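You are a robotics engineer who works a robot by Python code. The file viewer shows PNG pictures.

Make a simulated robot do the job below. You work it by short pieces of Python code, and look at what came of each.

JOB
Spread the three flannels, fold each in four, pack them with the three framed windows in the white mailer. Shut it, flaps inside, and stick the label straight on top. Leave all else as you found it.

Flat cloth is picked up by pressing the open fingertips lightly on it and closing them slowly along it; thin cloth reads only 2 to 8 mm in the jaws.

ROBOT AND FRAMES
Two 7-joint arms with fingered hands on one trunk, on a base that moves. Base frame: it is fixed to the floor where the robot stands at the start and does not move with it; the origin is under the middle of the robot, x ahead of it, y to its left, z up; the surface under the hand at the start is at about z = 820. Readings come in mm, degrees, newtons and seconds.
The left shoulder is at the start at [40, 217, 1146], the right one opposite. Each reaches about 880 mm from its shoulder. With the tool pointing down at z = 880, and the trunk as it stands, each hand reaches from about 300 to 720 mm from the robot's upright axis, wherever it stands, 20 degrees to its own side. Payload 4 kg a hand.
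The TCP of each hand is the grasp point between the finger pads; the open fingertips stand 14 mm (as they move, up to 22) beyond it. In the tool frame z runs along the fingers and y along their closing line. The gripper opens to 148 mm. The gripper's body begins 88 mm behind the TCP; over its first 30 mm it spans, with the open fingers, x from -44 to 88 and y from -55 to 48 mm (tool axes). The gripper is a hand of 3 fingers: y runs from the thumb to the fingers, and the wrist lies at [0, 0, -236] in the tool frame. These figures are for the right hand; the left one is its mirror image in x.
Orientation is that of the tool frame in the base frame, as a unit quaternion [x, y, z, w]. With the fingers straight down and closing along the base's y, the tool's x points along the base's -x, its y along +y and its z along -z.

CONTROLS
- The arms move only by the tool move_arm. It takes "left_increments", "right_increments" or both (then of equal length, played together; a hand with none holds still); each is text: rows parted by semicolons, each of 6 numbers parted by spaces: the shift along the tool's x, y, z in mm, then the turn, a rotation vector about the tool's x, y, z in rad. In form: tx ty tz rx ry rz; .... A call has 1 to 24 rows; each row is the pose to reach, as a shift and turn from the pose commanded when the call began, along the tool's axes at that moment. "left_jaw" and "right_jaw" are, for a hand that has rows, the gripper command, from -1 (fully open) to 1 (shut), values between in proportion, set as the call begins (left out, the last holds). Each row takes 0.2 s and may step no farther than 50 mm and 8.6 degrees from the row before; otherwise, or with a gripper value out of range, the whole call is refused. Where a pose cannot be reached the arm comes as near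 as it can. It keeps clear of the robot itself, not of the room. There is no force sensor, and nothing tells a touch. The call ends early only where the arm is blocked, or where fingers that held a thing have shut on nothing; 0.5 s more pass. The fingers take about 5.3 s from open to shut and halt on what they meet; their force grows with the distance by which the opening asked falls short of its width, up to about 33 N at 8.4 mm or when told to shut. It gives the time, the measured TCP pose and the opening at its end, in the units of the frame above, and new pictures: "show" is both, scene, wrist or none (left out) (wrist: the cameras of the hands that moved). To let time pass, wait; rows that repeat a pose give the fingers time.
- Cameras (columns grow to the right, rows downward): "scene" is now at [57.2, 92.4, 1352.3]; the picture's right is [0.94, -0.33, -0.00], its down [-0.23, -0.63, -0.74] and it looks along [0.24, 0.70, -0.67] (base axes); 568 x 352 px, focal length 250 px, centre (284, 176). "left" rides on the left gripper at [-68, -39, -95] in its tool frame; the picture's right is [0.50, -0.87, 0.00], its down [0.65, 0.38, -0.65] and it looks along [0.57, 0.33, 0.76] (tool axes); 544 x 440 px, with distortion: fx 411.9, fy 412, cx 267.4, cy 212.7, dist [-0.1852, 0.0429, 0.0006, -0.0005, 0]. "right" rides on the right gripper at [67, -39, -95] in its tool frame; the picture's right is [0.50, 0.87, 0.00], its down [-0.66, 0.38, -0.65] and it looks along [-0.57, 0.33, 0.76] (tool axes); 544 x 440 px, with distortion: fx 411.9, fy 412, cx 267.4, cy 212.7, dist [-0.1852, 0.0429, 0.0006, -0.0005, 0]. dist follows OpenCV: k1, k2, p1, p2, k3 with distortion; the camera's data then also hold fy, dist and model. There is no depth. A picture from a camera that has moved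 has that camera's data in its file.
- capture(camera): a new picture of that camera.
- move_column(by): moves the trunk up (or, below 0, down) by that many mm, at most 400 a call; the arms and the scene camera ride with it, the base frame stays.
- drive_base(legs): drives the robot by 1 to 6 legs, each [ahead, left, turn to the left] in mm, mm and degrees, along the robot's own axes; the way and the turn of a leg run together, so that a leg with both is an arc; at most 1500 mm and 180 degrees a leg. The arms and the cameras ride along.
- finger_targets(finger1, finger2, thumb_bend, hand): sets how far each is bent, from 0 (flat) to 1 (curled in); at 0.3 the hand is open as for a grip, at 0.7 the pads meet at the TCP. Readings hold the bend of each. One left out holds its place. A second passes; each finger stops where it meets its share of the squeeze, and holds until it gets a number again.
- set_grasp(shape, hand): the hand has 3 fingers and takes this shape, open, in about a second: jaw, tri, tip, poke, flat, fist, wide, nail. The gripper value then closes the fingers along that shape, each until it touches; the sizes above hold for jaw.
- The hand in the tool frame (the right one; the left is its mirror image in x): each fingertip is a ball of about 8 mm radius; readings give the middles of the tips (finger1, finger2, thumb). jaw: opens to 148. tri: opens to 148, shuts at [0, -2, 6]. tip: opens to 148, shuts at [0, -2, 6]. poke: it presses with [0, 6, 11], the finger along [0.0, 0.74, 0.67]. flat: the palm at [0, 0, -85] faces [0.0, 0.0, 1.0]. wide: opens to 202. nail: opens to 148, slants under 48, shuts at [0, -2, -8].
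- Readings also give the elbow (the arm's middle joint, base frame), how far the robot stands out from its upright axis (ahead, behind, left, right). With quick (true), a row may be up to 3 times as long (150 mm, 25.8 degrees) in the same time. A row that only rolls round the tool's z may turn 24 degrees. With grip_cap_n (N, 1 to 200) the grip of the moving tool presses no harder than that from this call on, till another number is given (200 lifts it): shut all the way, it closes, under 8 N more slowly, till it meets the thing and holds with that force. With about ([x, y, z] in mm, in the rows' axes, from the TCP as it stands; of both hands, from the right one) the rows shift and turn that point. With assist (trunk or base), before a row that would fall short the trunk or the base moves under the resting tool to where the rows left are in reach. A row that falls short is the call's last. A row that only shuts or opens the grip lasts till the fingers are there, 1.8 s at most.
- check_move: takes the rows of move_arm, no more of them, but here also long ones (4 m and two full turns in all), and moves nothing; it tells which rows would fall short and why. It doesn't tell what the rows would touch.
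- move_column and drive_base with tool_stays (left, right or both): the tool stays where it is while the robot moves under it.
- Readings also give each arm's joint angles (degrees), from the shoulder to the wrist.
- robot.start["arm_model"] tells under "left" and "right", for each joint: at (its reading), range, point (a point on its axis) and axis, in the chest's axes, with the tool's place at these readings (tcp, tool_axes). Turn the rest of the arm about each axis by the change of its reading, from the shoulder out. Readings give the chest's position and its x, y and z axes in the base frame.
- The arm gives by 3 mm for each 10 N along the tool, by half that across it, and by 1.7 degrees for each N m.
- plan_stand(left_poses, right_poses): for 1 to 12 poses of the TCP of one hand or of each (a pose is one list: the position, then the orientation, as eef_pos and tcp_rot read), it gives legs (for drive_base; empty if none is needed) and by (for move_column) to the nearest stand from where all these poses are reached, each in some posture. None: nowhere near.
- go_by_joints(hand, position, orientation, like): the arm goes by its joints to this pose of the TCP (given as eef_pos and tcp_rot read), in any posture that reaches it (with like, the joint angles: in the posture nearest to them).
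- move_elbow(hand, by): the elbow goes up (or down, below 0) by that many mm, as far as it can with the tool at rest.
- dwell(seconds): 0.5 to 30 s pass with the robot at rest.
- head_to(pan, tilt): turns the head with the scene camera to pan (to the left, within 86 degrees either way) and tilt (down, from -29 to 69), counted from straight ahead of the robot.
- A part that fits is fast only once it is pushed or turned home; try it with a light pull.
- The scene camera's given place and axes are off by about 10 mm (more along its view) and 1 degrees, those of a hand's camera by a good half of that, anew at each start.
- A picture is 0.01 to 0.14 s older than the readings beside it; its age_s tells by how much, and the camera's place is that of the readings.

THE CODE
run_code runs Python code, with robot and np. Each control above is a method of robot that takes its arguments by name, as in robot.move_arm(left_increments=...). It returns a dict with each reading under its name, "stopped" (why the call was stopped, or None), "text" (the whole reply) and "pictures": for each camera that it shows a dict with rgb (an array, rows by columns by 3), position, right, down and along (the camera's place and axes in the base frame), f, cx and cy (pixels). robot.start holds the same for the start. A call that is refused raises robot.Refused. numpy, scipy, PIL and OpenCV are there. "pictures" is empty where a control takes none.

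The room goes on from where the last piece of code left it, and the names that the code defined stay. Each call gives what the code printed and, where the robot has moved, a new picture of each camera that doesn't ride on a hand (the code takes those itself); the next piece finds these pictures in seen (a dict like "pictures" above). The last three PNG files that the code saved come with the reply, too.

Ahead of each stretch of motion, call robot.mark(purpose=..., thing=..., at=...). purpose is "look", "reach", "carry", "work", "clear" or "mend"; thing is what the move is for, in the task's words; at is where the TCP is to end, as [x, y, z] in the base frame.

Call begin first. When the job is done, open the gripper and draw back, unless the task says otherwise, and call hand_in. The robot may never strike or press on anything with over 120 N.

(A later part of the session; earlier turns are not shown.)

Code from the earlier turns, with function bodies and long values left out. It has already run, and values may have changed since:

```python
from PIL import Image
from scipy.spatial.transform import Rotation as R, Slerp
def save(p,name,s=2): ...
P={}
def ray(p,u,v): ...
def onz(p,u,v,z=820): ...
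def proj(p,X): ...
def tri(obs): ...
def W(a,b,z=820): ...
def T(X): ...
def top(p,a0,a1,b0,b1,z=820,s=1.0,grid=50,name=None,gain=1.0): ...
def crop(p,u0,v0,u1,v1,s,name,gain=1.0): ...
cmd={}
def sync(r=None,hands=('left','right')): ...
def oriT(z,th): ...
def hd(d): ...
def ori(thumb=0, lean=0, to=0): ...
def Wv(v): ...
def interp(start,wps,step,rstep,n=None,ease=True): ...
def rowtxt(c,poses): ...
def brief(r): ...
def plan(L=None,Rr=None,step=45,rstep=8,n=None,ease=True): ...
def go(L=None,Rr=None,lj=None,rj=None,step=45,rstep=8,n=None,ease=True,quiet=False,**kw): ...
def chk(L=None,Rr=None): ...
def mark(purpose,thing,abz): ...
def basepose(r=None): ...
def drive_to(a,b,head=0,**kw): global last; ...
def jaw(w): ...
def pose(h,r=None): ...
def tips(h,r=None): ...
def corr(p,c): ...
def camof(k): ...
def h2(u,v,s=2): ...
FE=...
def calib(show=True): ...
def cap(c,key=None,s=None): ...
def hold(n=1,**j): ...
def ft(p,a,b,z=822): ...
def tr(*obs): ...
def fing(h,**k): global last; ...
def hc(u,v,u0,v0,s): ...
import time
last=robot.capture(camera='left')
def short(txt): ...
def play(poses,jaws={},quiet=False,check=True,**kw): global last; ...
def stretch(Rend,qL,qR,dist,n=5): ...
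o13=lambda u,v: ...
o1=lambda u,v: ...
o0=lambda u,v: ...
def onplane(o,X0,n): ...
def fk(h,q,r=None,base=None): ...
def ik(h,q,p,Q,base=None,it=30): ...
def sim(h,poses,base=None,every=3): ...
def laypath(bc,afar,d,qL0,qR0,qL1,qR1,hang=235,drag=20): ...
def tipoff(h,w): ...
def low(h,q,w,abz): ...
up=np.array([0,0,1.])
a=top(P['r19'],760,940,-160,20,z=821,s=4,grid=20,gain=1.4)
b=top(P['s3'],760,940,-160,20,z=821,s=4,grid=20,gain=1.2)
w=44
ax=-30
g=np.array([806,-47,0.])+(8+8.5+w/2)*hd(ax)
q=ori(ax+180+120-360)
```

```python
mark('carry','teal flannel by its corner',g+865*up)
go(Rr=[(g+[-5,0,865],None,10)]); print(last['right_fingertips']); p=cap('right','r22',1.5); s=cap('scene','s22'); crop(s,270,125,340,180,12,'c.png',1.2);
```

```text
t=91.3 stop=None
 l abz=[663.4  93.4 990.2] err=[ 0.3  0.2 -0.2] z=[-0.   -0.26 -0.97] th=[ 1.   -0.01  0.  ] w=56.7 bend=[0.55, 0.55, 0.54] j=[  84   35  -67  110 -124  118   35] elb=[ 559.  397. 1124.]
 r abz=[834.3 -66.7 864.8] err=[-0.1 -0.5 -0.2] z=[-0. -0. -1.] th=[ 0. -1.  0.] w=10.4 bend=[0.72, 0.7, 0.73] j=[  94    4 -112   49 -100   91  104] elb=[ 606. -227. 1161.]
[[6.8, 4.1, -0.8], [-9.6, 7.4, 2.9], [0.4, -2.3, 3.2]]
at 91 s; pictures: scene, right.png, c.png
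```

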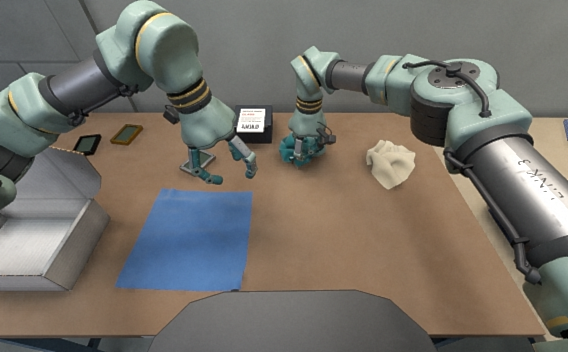

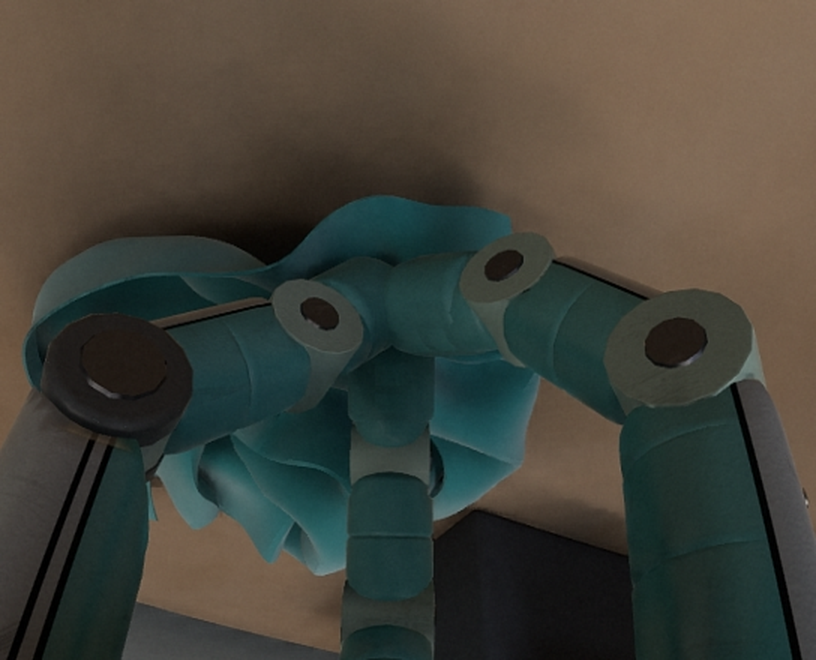

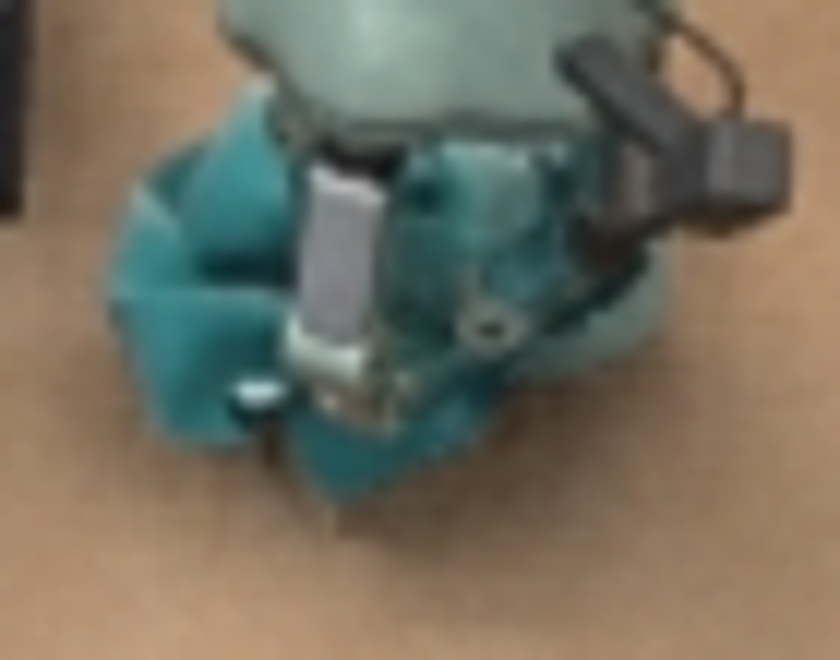

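```python
qh=ori(-60,15,40); ql=ori(30,40,-90)
pp=plan([([660,85,1000],ql)],[([815,-72,930],None,30),([750,-100,1090],ori(-70,12,20),40),([660,-120,1195],qh,35)])
sim('left',pp['left'],every=6); sim('right',pp['right'],every=4)
```

```text
l 0 [663.  93. 991.] q [  83   36  -66  109 -124  117   35] e0 elb [ 558.  397. 1119.] wr [ 664.  158. 1217.]
l 6 [661.  88. 996.] q [  72   39  -53  109 -118  111   50] e0 elb [ 538.  416. 1072.] wr [ 668.  205. 1201.]
l 11 [ 660.   85. 1000.] q [  63   40  -43  112 -116  106   62] e0 elb [ 517.  426. 1034.] wr [ 660.  237. 1181.]
r 0 [830. -67. 879.] q [  95    4 -112   50 -100   92  104] e0 elb [ 607. -228. 1167.] wr [ 830.  -67. 1115.]
r 4 [ 784.  -85. 1006.] q [ 111   16 -109   77 -100   94  108] e0 elb [ 580. -303. 1263.] wr [ 761.  -91. 1241.]
r 8 [ 714. -108. 1131.] q [ 125   28 -103   94  -96   98  100] e0 elb [ 520. -370. 1335.] wr [ 668. -134. 1361.]
r 11 [ 660. -120. 1195.] q [133  33 -99  99 -91 103  94] e0 elb [ 482. -398. 1362.] wr [ 613. -159. 1423.]
at 91 s; pictures: none, as the robot has not moved
```

```python
mark('carry','teal flannel by its corner',[660,-120,1195])
play(pp); time.sleep(2.5)
l=cap('left','l14',1.5); s=cap('scene','s23');crop(s,220,40,400,260,4,'c.png',1.2); cap('right','r23',1.5);
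```

```text
t=95.1 stop=None
 l abz=[660.7  84.8 999.7] err=[ 0.7 -0.2 -0.3] z=[ 0.   -0.64 -0.77] th=[ 0.87  0.38 -0.32] w=56.7 bend=[0.55, 0.55, 0.54] j=[  64   40  -44  112 -116  105   63] elb=[ 517.  428. 1036.]
 r abz=[ 660.4 -120.7 1194.8] err=[ 0.4 -0.7 -0.2] z=[ 0.19  0.17 -0.97] th=[ 0.5  -0.86 -0.05] w=10.1 bend=[0.72, 0.7, 0.73] j=[132  33 -98 100 -92 104  94] elb=[ 479. -400. 1361.]
at 98 s; pictures: scene, left.png, c.png, right.png
```

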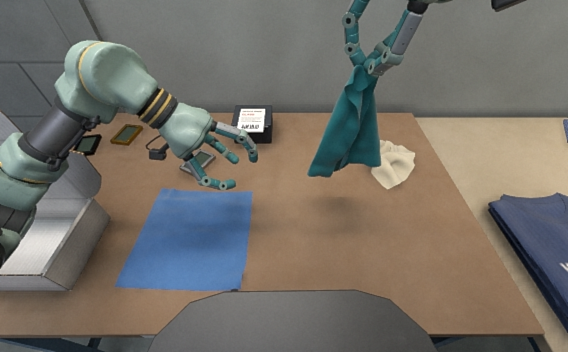

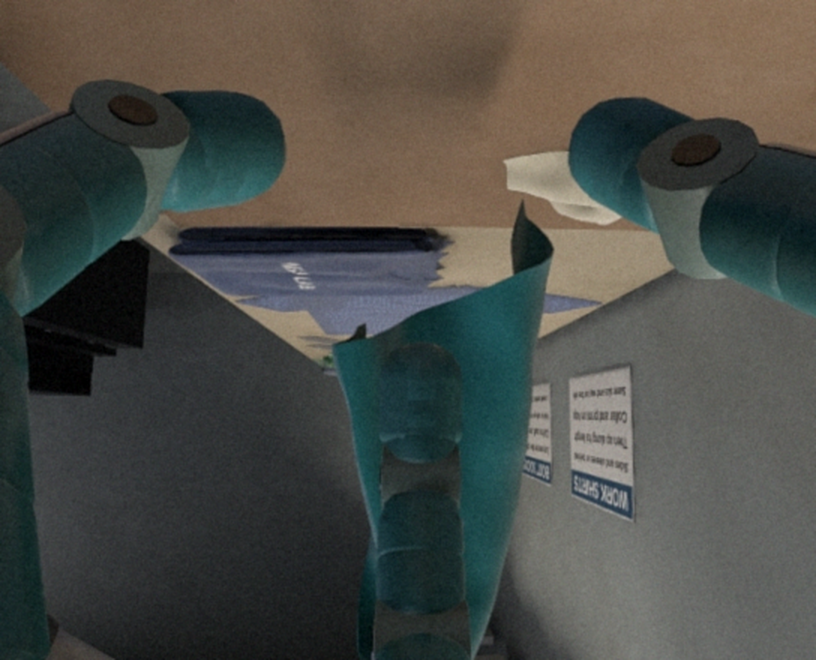

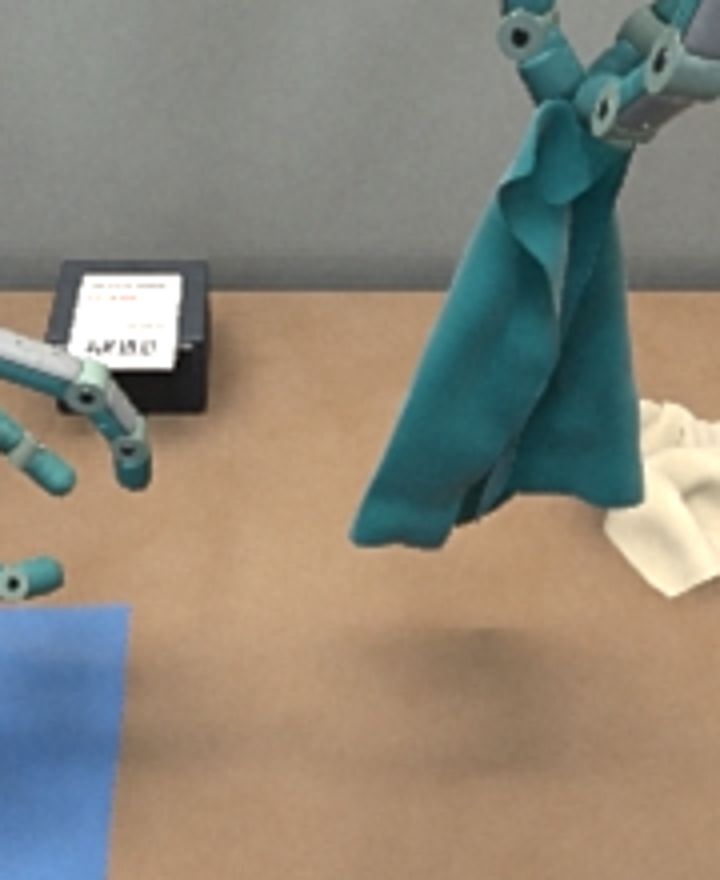

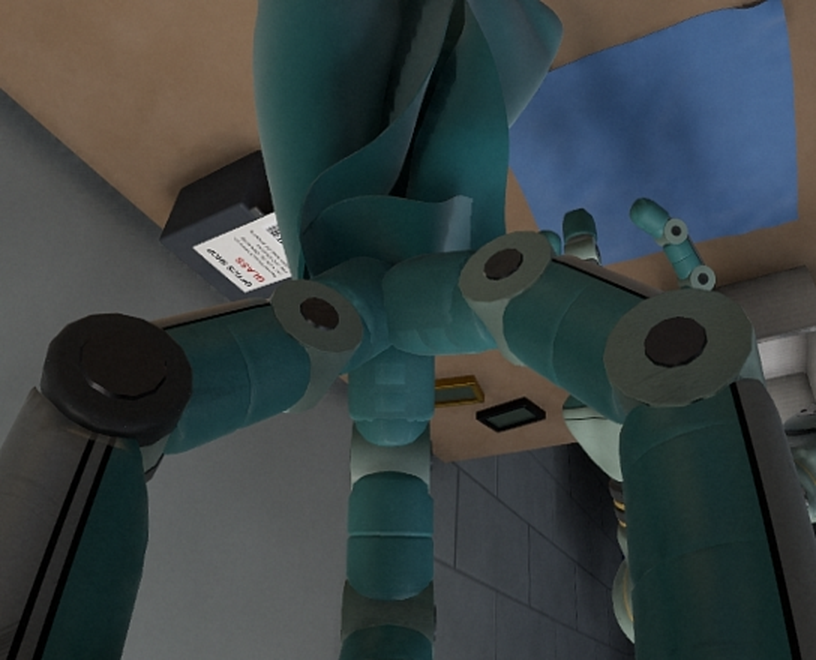

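```python
S=lambda u,v:(P['s23'],*hc(u,v,220,40,4)); Lc=lambda u,v:(P['l14'],*h2(u,v,1.5))
tr(S(441,548),Lc(365,323)); tr(S(350,540),Lc(333,345)); tr(S(477,520),Lc(522,200)); tr(S(350,540),(P['r23'],*h2(562,35,1.5)))
crop(P['s23'],295,55,395,190,8,'c.png',1.8); crop(P['l14'],200,120,390,300,5,'c2.png',2.2); crop(P['r23'],150,0,400,200,4,'c3.png',2);
```

```text
[639.9 -96.4 983.4] [[0.0, -0.1], [-0.1, -0.1]]
[630.6 -50.6 999.7] [[-0.0, 0.3], [0.7, 0.6]]
[ 726.5 -140.5  907.5] [[-0.1, 0.7], [1.3, 1.3]]
[ 629.   -50.7 1001.9] [[0.1, 0.1], [-0.1, 0.5]]
at 98 s; pictures: c.png, c2.png, c3.png
```

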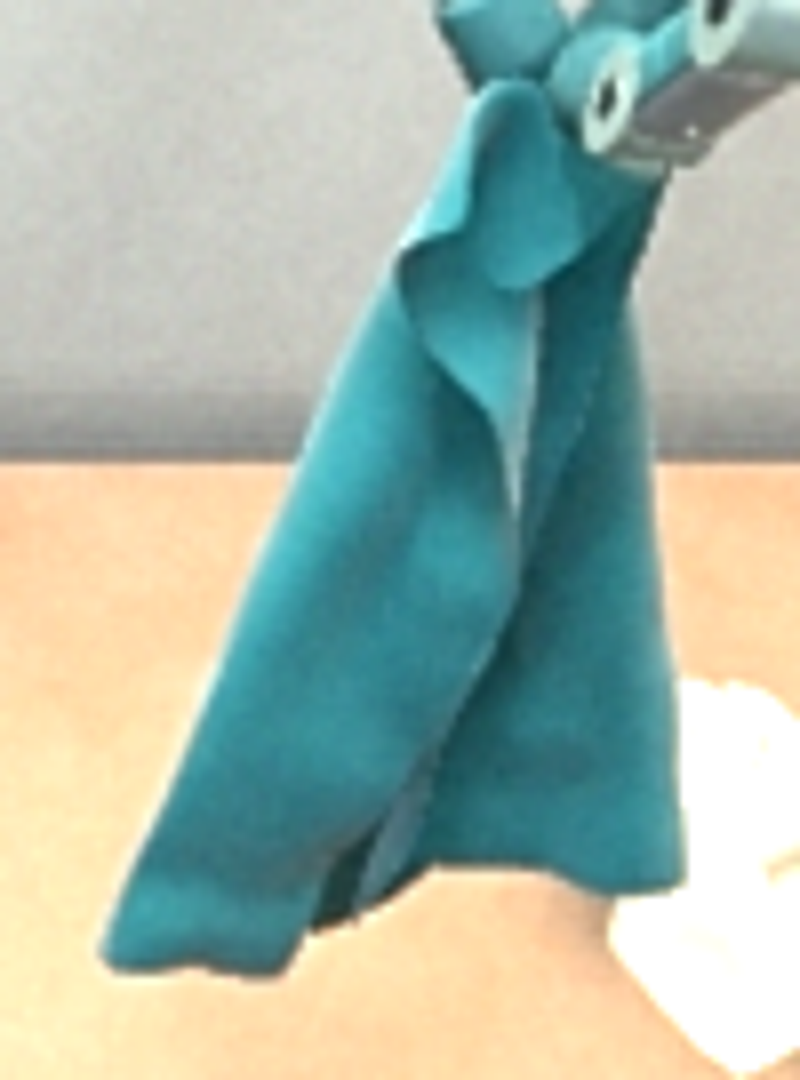

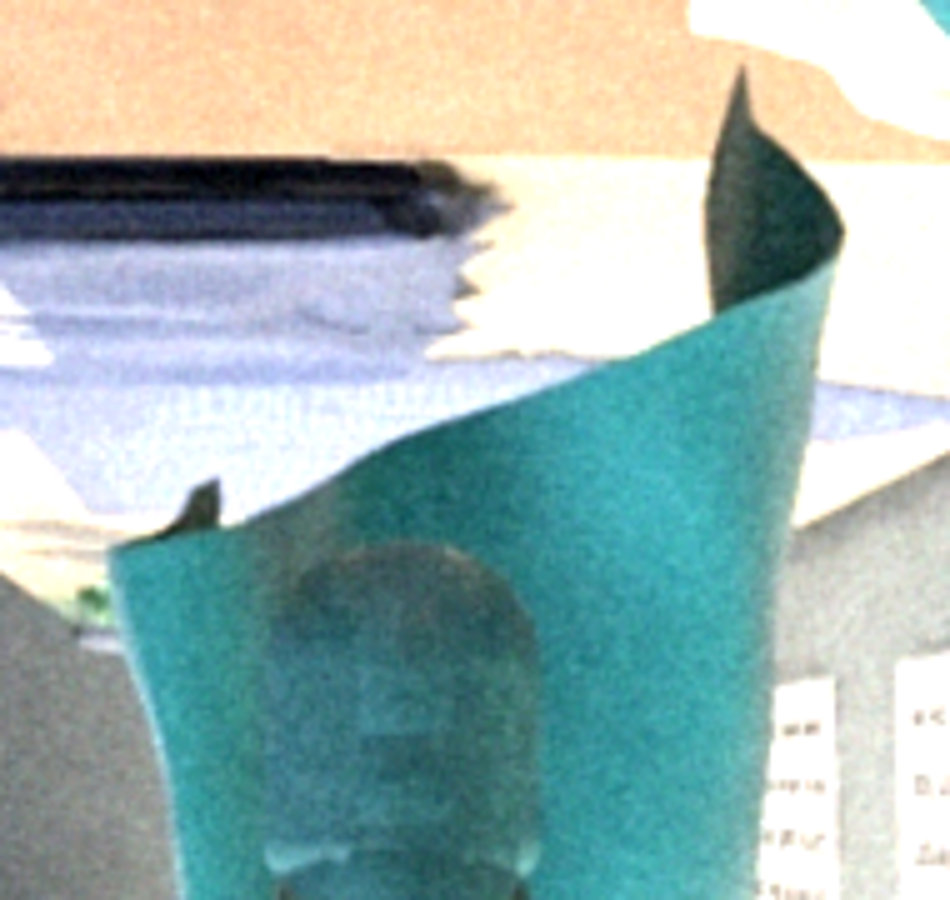

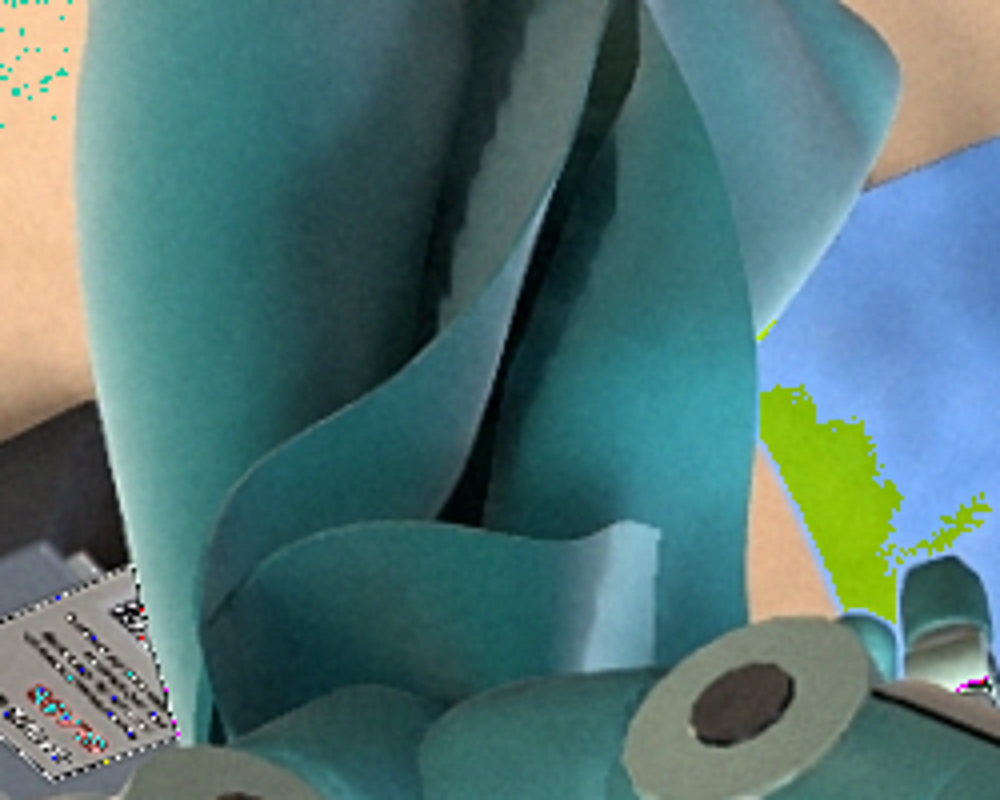

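```python
def crop(p,u0,v0,u1,v1,s,name,gain=1.0):
    im=Image.fromarray(np.clip(p['rgb'][v0:v1,u0:u1]*float(gain),0,255).astype(np.uint8)); im=im.resize((int(im.width*s),int(im.height*s)),Image.BICUBIC); 
    if name: im.save(name)
    return np.array(im)
mark('carry','teal flannel, second corner toward the left hand',[630,-100,1195])
go(Rr=[([645,-110,1195],ori(30,15,40)),([630,-100,1195],ori(115,15,40))],rstep=8.4); time.sleep(2.5)
l=cap('left','l15',1.5); s=cap('scene','s24');crop(s,260,40,400,240,5,'c.png',1.5); cap('right','r24',1.5);
```

```text
t=102.5 stop=None
 l abz=[660.6  84.8 999.8] err=[ 0.6 -0.2 -0.2] z=[ 0.   -0.64 -0.77] th=[ 0.87  0.38 -0.32] w=56.7 bend=[0.55, 0.55, 0.54] j=[  64   40  -44  112 -115  105   63] elb=[ 517.  428. 1036.]
 r abz=[ 630.1 -100.6 1194.8] err=[ 0.1 -0.6 -0.2] z=[ 0.2   0.17 -0.97] th=[-0.43  0.9   0.07] w=8.8 bend=[0.72, 0.7, 0.71] j=[134  32 -96 105 -90 103 -74] elb=[ 476. -394. 1368.]
at 105 s; pictures: scene, left.png, c.png, right.png
```

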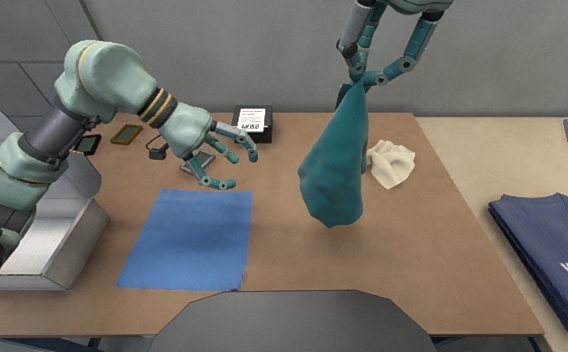

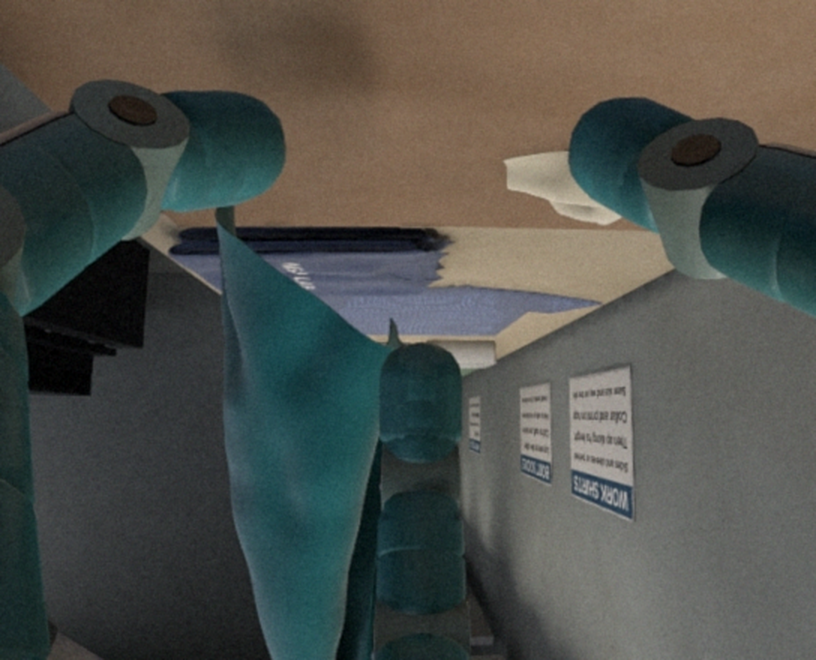

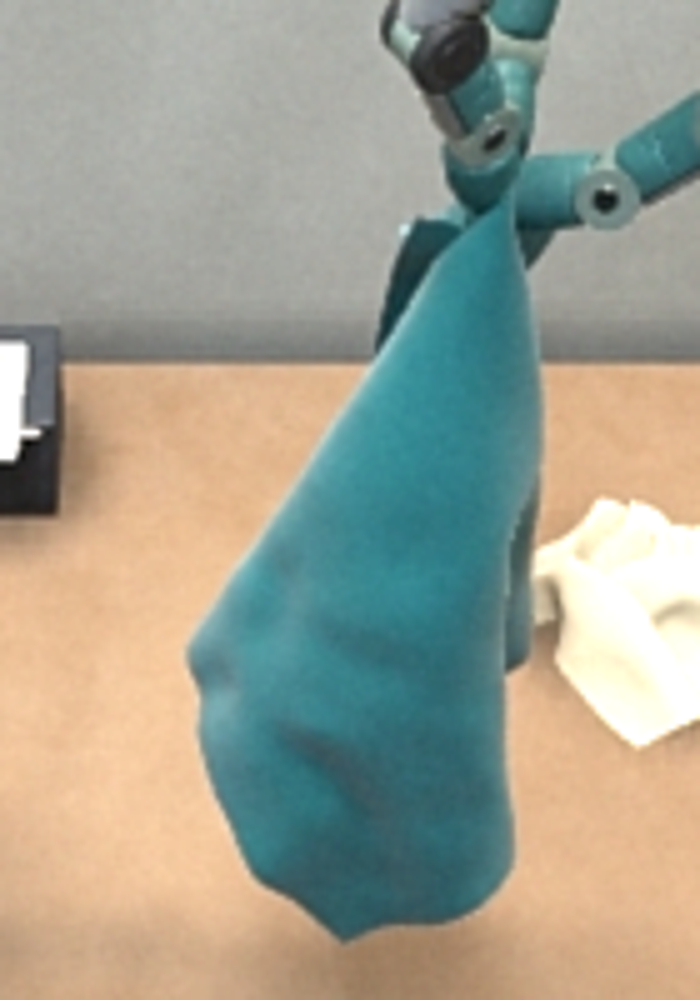

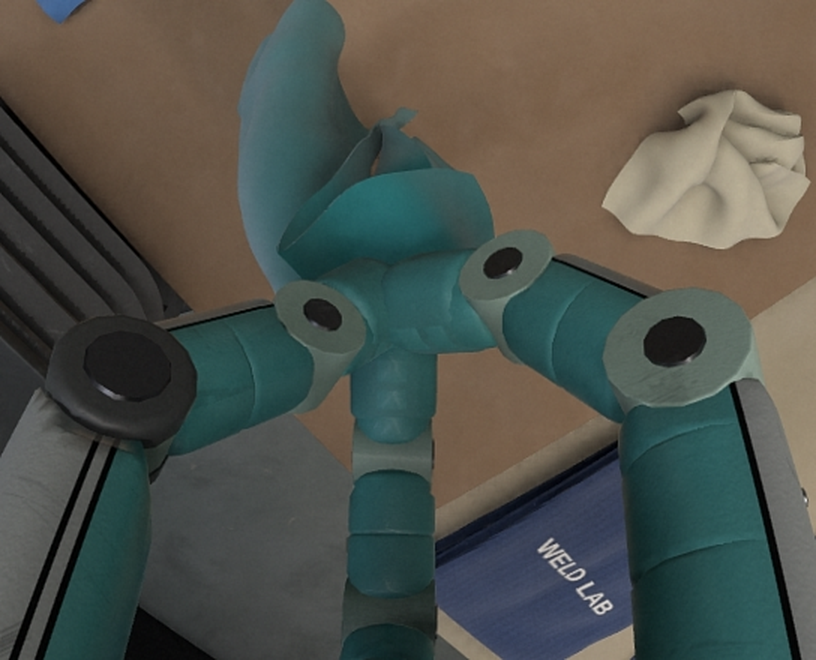

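```python
S=lambda u,v:(P['s24'],*hc(u,v,260,40,5)); Lc=lambda u,v:(P['l15'],*h2(u,v,1.5)); Rc=lambda u,v:(P['r24'],*h2(u,v,1.5))
tr(Lc(391,318),Rc(417,110)); tr(Lc(391,318),Rc(401,107)); tr(S(188,660),Rc(312,-2)); tr(S(343,941),Lc(222,195))
crop(P['r24'],150,0,350,160,5,'c.png',1.8); crop(P['l15'],130,110,320,300,5,'c2.png',2.0);
```

```text
[ 656.  -104.9  979.8] [[5.4, 0.0], [-4.2, 3.0]]
[653.2 -98.7 980.8] [[1.5, -0.0], [-1.1, 0.8]]
[651.5 -32.3 986.5] [[-0.8, -0.1], [1.1, 2.1]]
[567.5 -92.  919.4] [[0.5, -1.1], [-2.5, -1.9]]
at 105 s; pictures: c.png, c2.png
```

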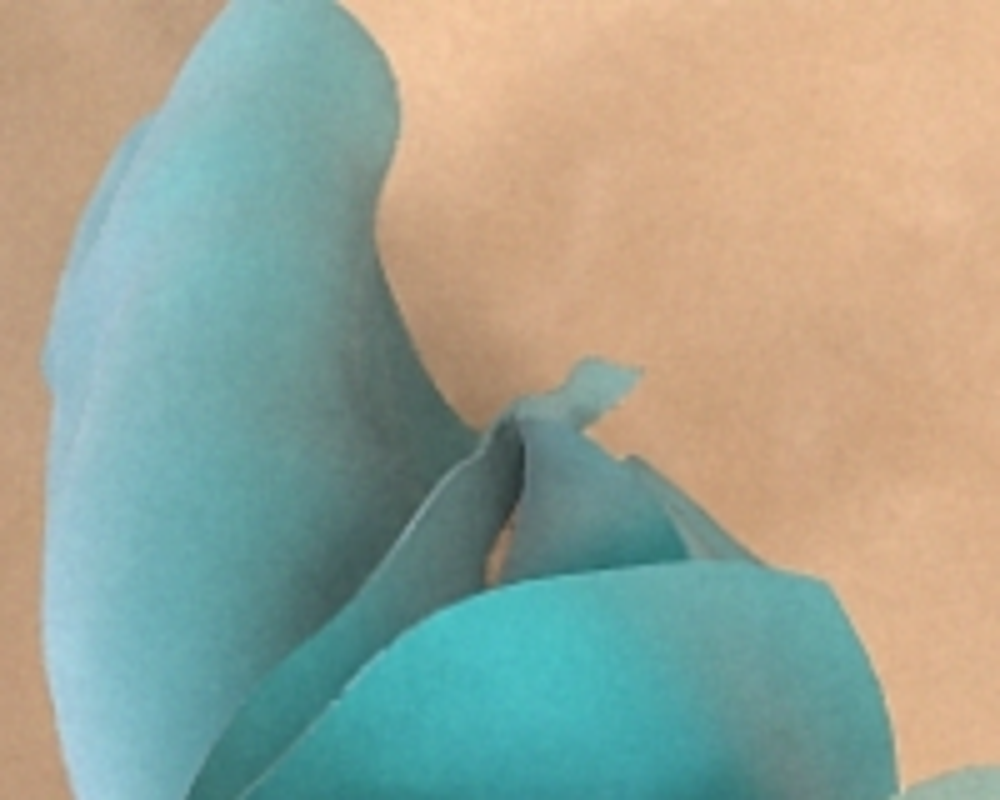

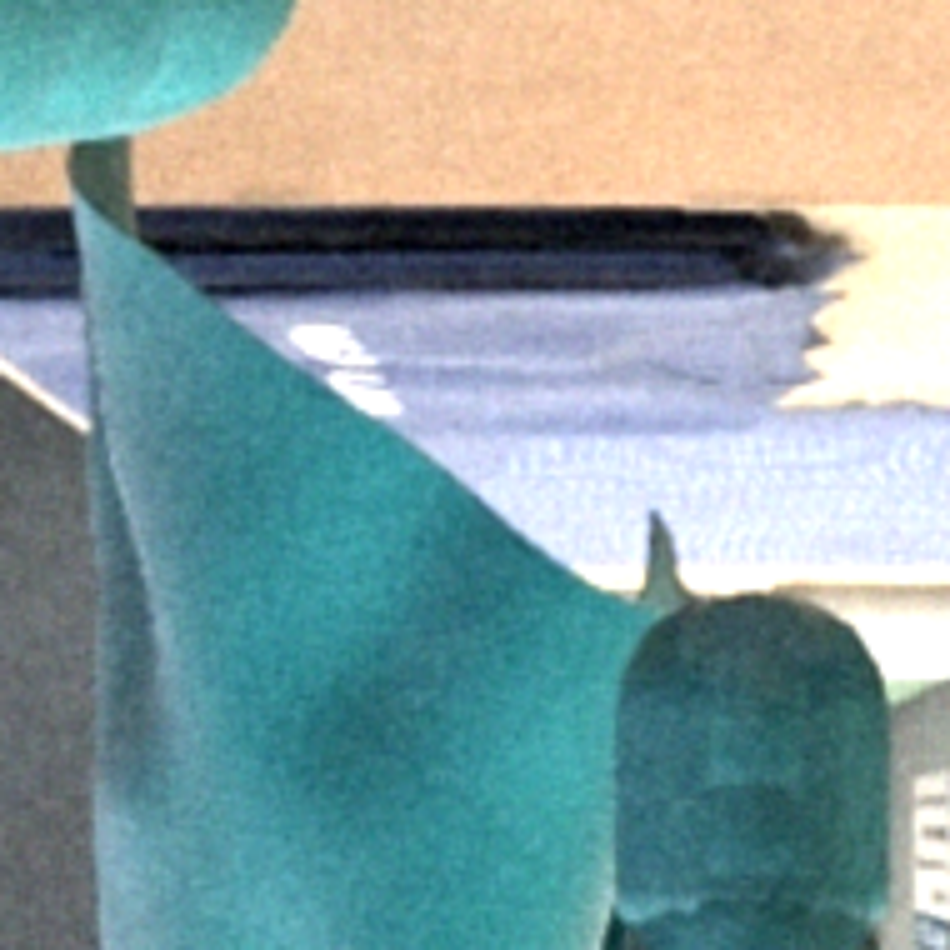

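```python
def column(by,**kw):
    global last
    last=robot.move_column(by=by,**kw); sync(); brief(last); print(last['trunk travel left (down, up)'],last['stopped'])
mark('reach','lowest corner of the teal flannel',[567,-10,1025])
column(100)
ql=ori(0,78,-90)
pp=plan([([580,20,1040],ql),([567,-15,1028],ql)]); sim('left',pp['left'])
play(pp,{'left':jaw(46)}); time.sleep(1.5)
l=cap('left','l16',2); s=cap('scene','s25');crop(s,260,140,400,260,7,'c.png',1.5);
```

```text
t=106.7 stop=None
 l abz=[ 661.1   85.3 1099.2] err=[0. 0. 0.] z=[ 0.   -0.64 -0.77] th=[ 0.87  0.38 -0.32] w=56.7 bend=[0.55, 0.55, 0.54] j=[  63   40  -43  112 -116  106   62] elb=[ 516.  427. 1134.]
 r abz=[ 631.3 -100.7 1294.4] err=[0. 0. 0.] z=[ 0.2   0.17 -0.97] th=[-0.43  0.9   0.07] w=8.8 bend=[0.72, 0.7, 0.71] j=[134  32 -96 105 -90 102 -74] elb=[ 475. -394. 1470.]
[-417.0, 88.0] None
l 0 [ 654.   80. 1094.] q [  59   40  -41  114 -115  102   61] e0 elb [ 508.  429. 1119.] wr [ 651.  240. 1267.]
l 3 [ 615.   48. 1065.] q [  37   40  -30  123 -109   83   48] e0 elb [ 441.  431. 1034.] wr [ 604.  255. 1177.]
l 6 [ 574.    5. 1035.] q [  21   34  -27  123 -101   70   25] e0 elb [381. 400. 967.] wr [ 574.  235. 1084.]
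l 7 [ 567.  -15. 1028.] q [  20   32  -29  124 -104   68   28] e0 elb [381. 388. 959.] wr [ 567.  216. 1077.]
t=109.1 stop=None
 l abz=[ 566.2  -16.8 1029.6] err=[-0.8 -1.8  1.6] z=[-0.   -0.98 -0.21] th=[ 1. -0. -0.] w=46.3 bend=[0.58, 0.58, 0.57] j=[  21   32  -30  125 -105   68   29] elb=[382. 390. 959.]
 r abz=[ 630.8 -101.2 1295.1] err=[-0.5 -0.4  0.7] z=[ 0.2   0.17 -0.97] th=[-0.43  0.9   0.07] w=8.8 bend=[0.72, 0.7, 0.71] j=[134  32 -96 105 -90 102 -74] elb=[ 475. -393. 1470.]
at 110 s; pictures: scene, left.png, c.png
```

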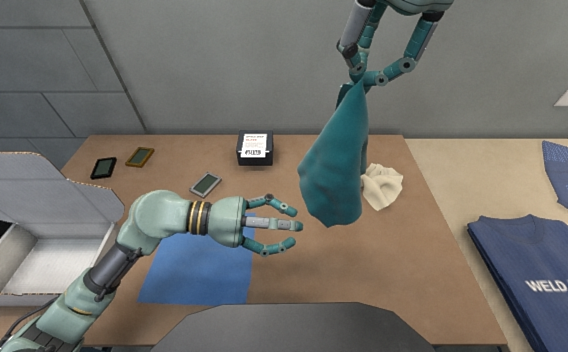

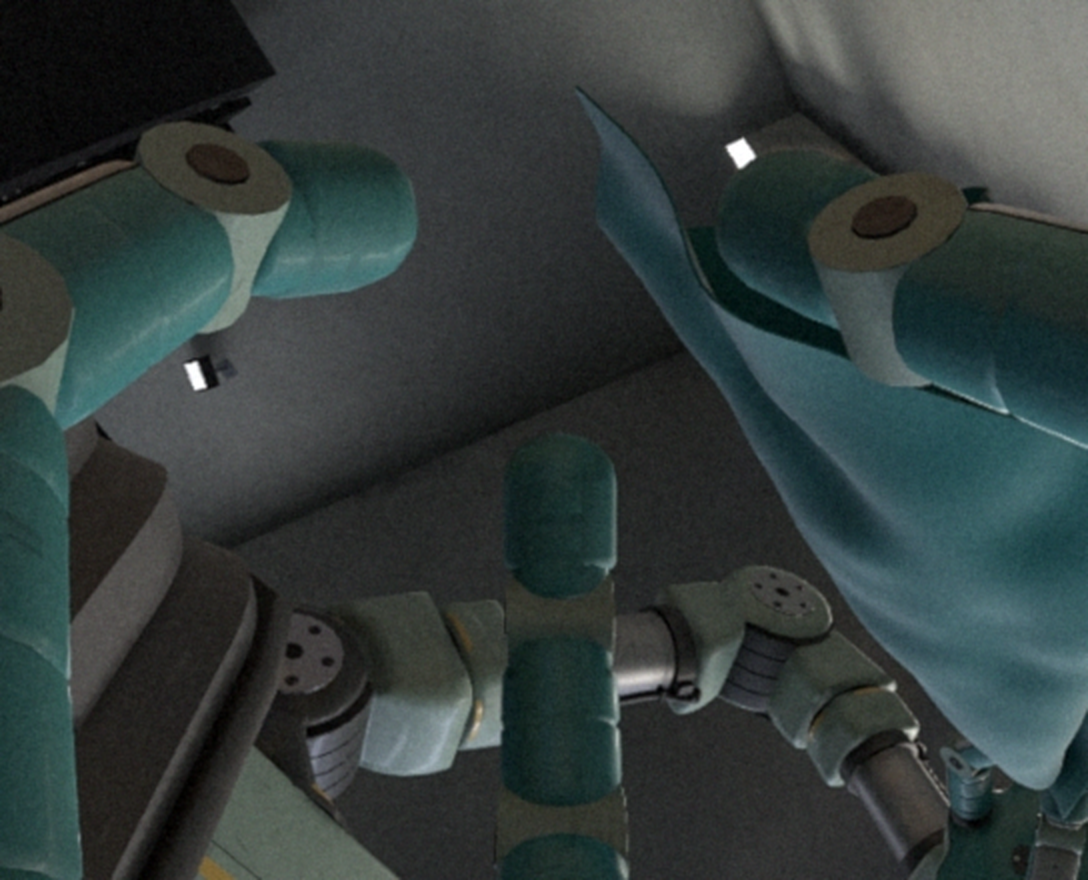

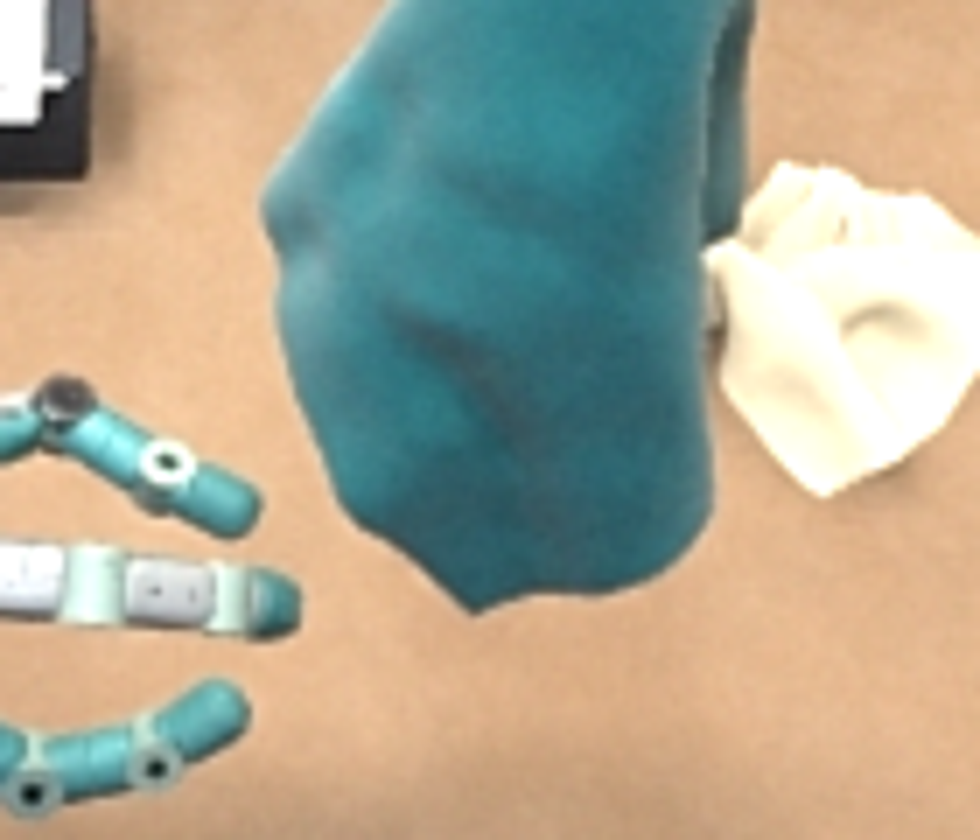

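```python
S=lambda u,v:(P['s25'],*hc(u,v,260,140,7)); Lc=lambda u,v:(P['l16'],*h2(u,v,2))
C=tr(S(473,616),Lc(577,86)); tr(S(350,520),Lc(712,297)); tr(S(400,550),Lc(683,230));tr(S(400,550),Lc(597,215)); tr(S(350,520),Lc(597,215)); tr(S(545,592),Lc(640,150)); tr(S(700,545),Lc(683,230))
```

```text
[ 573.4  -91.5 1009.1] [[-0.0, -0.5], [-2.6, -0.1]]
[ 581.6  -54.4 1047.8] [[-0.2, -0.8], [-4.5, -0.7]]
[ 579.7  -68.5 1038. ] [[-0.2, -1.6], [-8.2, -0.9]]
[ 573.5  -68.9 1032.8] [[0.1, 2.7], [13.5, 1.2]]
[ 579.   -55.9 1032. ] [[0.1, 4.8], [26.9, 3.0]]
[ 574.1 -108.6 1027.9] [[-0.2, -2.7], [-11.1, -0.7]]
[ 570.8 -142.9 1058.8] [[-0.6, -3.8], [-12.3, -1.2]]
at 110 s; pictures: none, as the robot has not moved
```

```python
FE['cc']=[('s25',*hc(473,616,260,140,7)),('l16',*h2(577,86))]
g=[570,-86,1030]
mark('reach','lowest corner of the teal flannel',g)
go(L=[(g,ql,22)],quiet=True)
l=cap('left','l17'); a=crop(l,100,0,450,300,2,None,1.5)
mark('work','pinch the lowest corner of the teal flannel',g)
hold(1,lj=1); print(last['left_fingertips'])
l=cap('left','l18'); b=crop(l,100,0,450,300,2,None,1.5); Image.fromarray(np.hstack([a,b])).save('c2.png'); s=cap('scene','s26');crop(s,260,140,400,260,7,'c.png',1.5);
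```

```text
t=114.8 stop=None
 l abz=[ 569.   -87.2 1031.5] err=[-1.  -1.2  1.5] z=[-0.   -0.98 -0.21] th=[ 1. -0. -0.] w=0.0 bend=[0.7, 0.7, 0.7] j=[  25   23  -38  123 -116   66   38] elb=[412. 333. 946.]
 r abz=[ 630.6 -101.4 1295.2] err=[-0.7 -0.7  0.8] z=[ 0.2   0.17 -0.97] th=[-0.43  0.9   0.07] w=8.8 bend=[0.72, 0.7, 0.71] j=[134  32 -96 105 -90 102 -74] elb=[ 476. -393. 1471.]
[[-5.3, 3.9, 6.3], [5.2, 4.8, 7.9], [0.5, -8.1, 6.9]]
at 115 s; pictures: scene, c2.png, c.png
```

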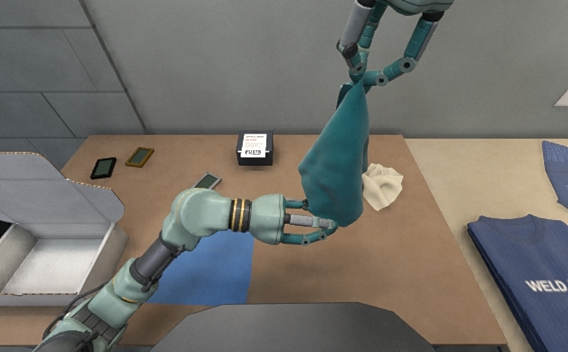

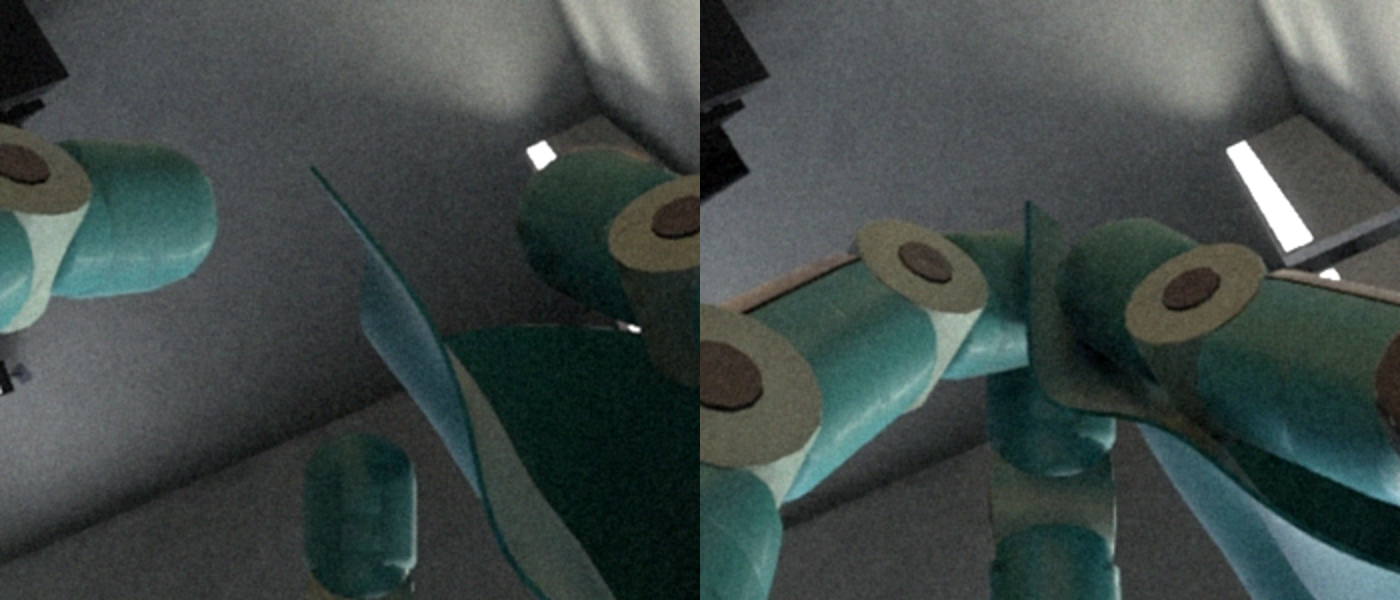

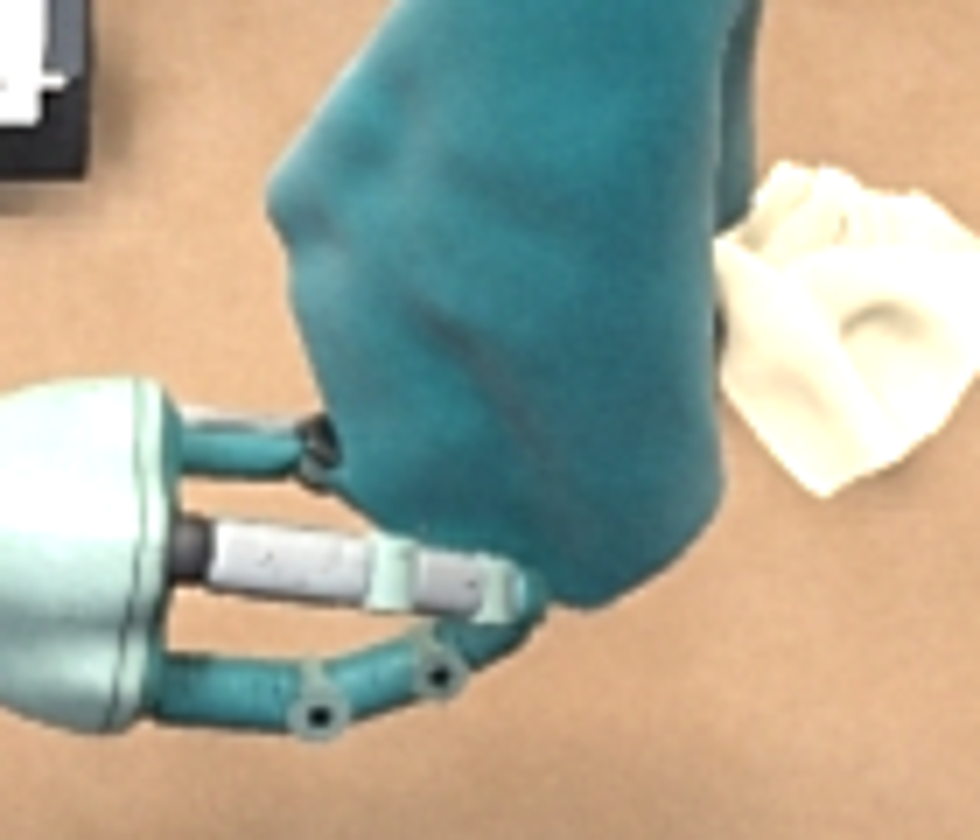

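```python
l0=T(cmd['left'][0]); r0=T(cmd['right'][0]); l1=np.array([625,35,1200.])
sL=Slerp([0,1],R.concatenate([cmd['left'][1],ori(0,15,90)])); sR=Slerp([0,1],R.concatenate([cmd['right'][1],ori(90,35,90)]))
n=17; pp={'left':[],'right':[]}
for s in np.linspace(0,1,n+1)[1:]:
    s=s*s*(3-2*s)*.4+.6*s
    ph=np.radians(3+132*s); l=l0+(l1-l0)*s; da=(r0[0]-l0[0])*(1-s)+10*s; rr=np.sqrt((270-8*s)**2-da**2)
    pp['left'].append((Wv(l),sL(s))); pp['right'].append((Wv(l+[da,-rr*np.sin(ph),rr*np.cos(ph)]),sR(s)))
sim('left',pp['left']); sim('right',pp['right'])
for h in pp: print(max(np.linalg.norm(a[0]-b[0]) for a,b in zip(pp[h],pp[h][1:])),max(np.degrees((a[1].inv()*b[1]).magnitude()) for a,b in zip(pp[h],pp[h][1:])))
```

```text
l 0 [ 572.  -81. 1037.] q [  28   24  -38  124 -118   69   41] e0 elb [428. 339. 960.] wr [ 572.  146. 1100.]
l 3 [ 581.  -62. 1064.] q [  44   27  -42  127 -125   83   53] e0 elb [ 493.  351. 1021.] wr [ 581.  141. 1183.]
l 6 [ 592.  -38. 1097.] q [  64   26  -50  125 -126  101   58] e0 elb [ 557.  346. 1117.] wr [ 592.  117. 1274.]
l 9 [ 603.  -13. 1133.] q [  83   23  -60  116 -124  117   54] e0 elb [ 591.  322. 1224.] wr [ 603.   74. 1352.]
l 12 [ 614.   11. 1166.] q [ 100   18  -73  106 -122  129   45] e0 elb [ 594.  290. 1316.] wr [ 614.   25. 1402.]
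l 15 [ 623.   30. 1193.] q [ 111   13  -85   97 -121  138   35] e0 elb [ 581.  257. 1382.] wr [ 623.  -16. 1424.]
l 16 [ 625.   35. 1200.] q [ 114   11  -88   95 -121  140   32] e0 elb [ 576.  247. 1397.] wr [ 625.  -26. 1428.]
r 0 [ 631. -119. 1297.] q [134  34 -97 104 -89 103 -76] e0 elb [ 472. -409. 1464.] wr [ 588. -161. 1525.]
r 3 [ 632. -190. 1294.] q [134  45 -99 103 -88 106 -84] e0 elb [ 443. -465. 1436.] wr [ 598. -248. 1520.]
r 6 [ 633. -254. 1248.] q [ 130   56 -102  105  -88  105  -88] e0 elb [ 417. -515. 1386.] wr [ 610. -331. 1470.]
r 9 [ 634. -274. 1165.] q [ 119   64 -104  109  -87   94  -85] e0 elb [ 404. -542. 1332.] wr [ 621. -372. 1380.]
r 12 [ 634. -237. 1081.] q [ 107   63 -105  113  -85   77  -74] e0 elb [ 421. -541. 1294.] wr [ 629. -354. 1286.]
r 15 [ 635. -171. 1026.] q [  97   57 -105  115  -85   62  -59] e0 elb [ 461. -517. 1266.] wr [ 634. -303. 1221.]
r 16 [ 635. -150. 1015.] q [  95   54 -105  115  -86   59  -55] e0 elb [ 474. -508. 1260.] wr [ 635. -285. 1208.]
15.223561329197498 6.560920008141662
31.343065586962283 2.7744696790853873
at 115 s; pictures: none, as the robot has not moved
```

```python
mark('carry','teal flannel, hung from the left hand',l1)
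play(pp,quiet=True)
mark('clear','first corner of the teal flannel',[630,-170,1000])
qr=ori(-30,42,90)
go(Rr=[([635,-152,1014],None,1),([633,-175,1020],ori(70,38,90)),([630,-175,1000],qr)],rj=jaw(50),ease=False,rstep=8.4); time.sleep(2.5)
s=cap('scene','s27');crop(s,190,70,370,270,5,'c.png',1.5); cap('right','r25',1.5); cap('left','l19',1.5);
```

```text
t=124.7 stop=None
 l abz=[ 624.5   33.2 1201.4] err=[-0.5 -1.8  1.4] z=[-0.    0.26 -0.97] th=[ 1.   -0.   -0.01] w=0.0 bend=[0.73, 0.69, 0.7] j=[ 114   11  -88   96 -121  141   32] elb=[ 575.  248. 1398.]
 r abz=[ 630.  -174.4 1001.1] err=[-0.   0.6  1.1] z=[-0.01  0.67 -0.74] th=[ 0.87 -0.37 -0.34] w=50.7 bend=[0.56, 0.56, 0.56] j=[  96   60 -111  114  -73   51   51] elb=[ 444. -527. 1257.]
at 125 s; pictures: scene, c.png, right.png, left.png
```

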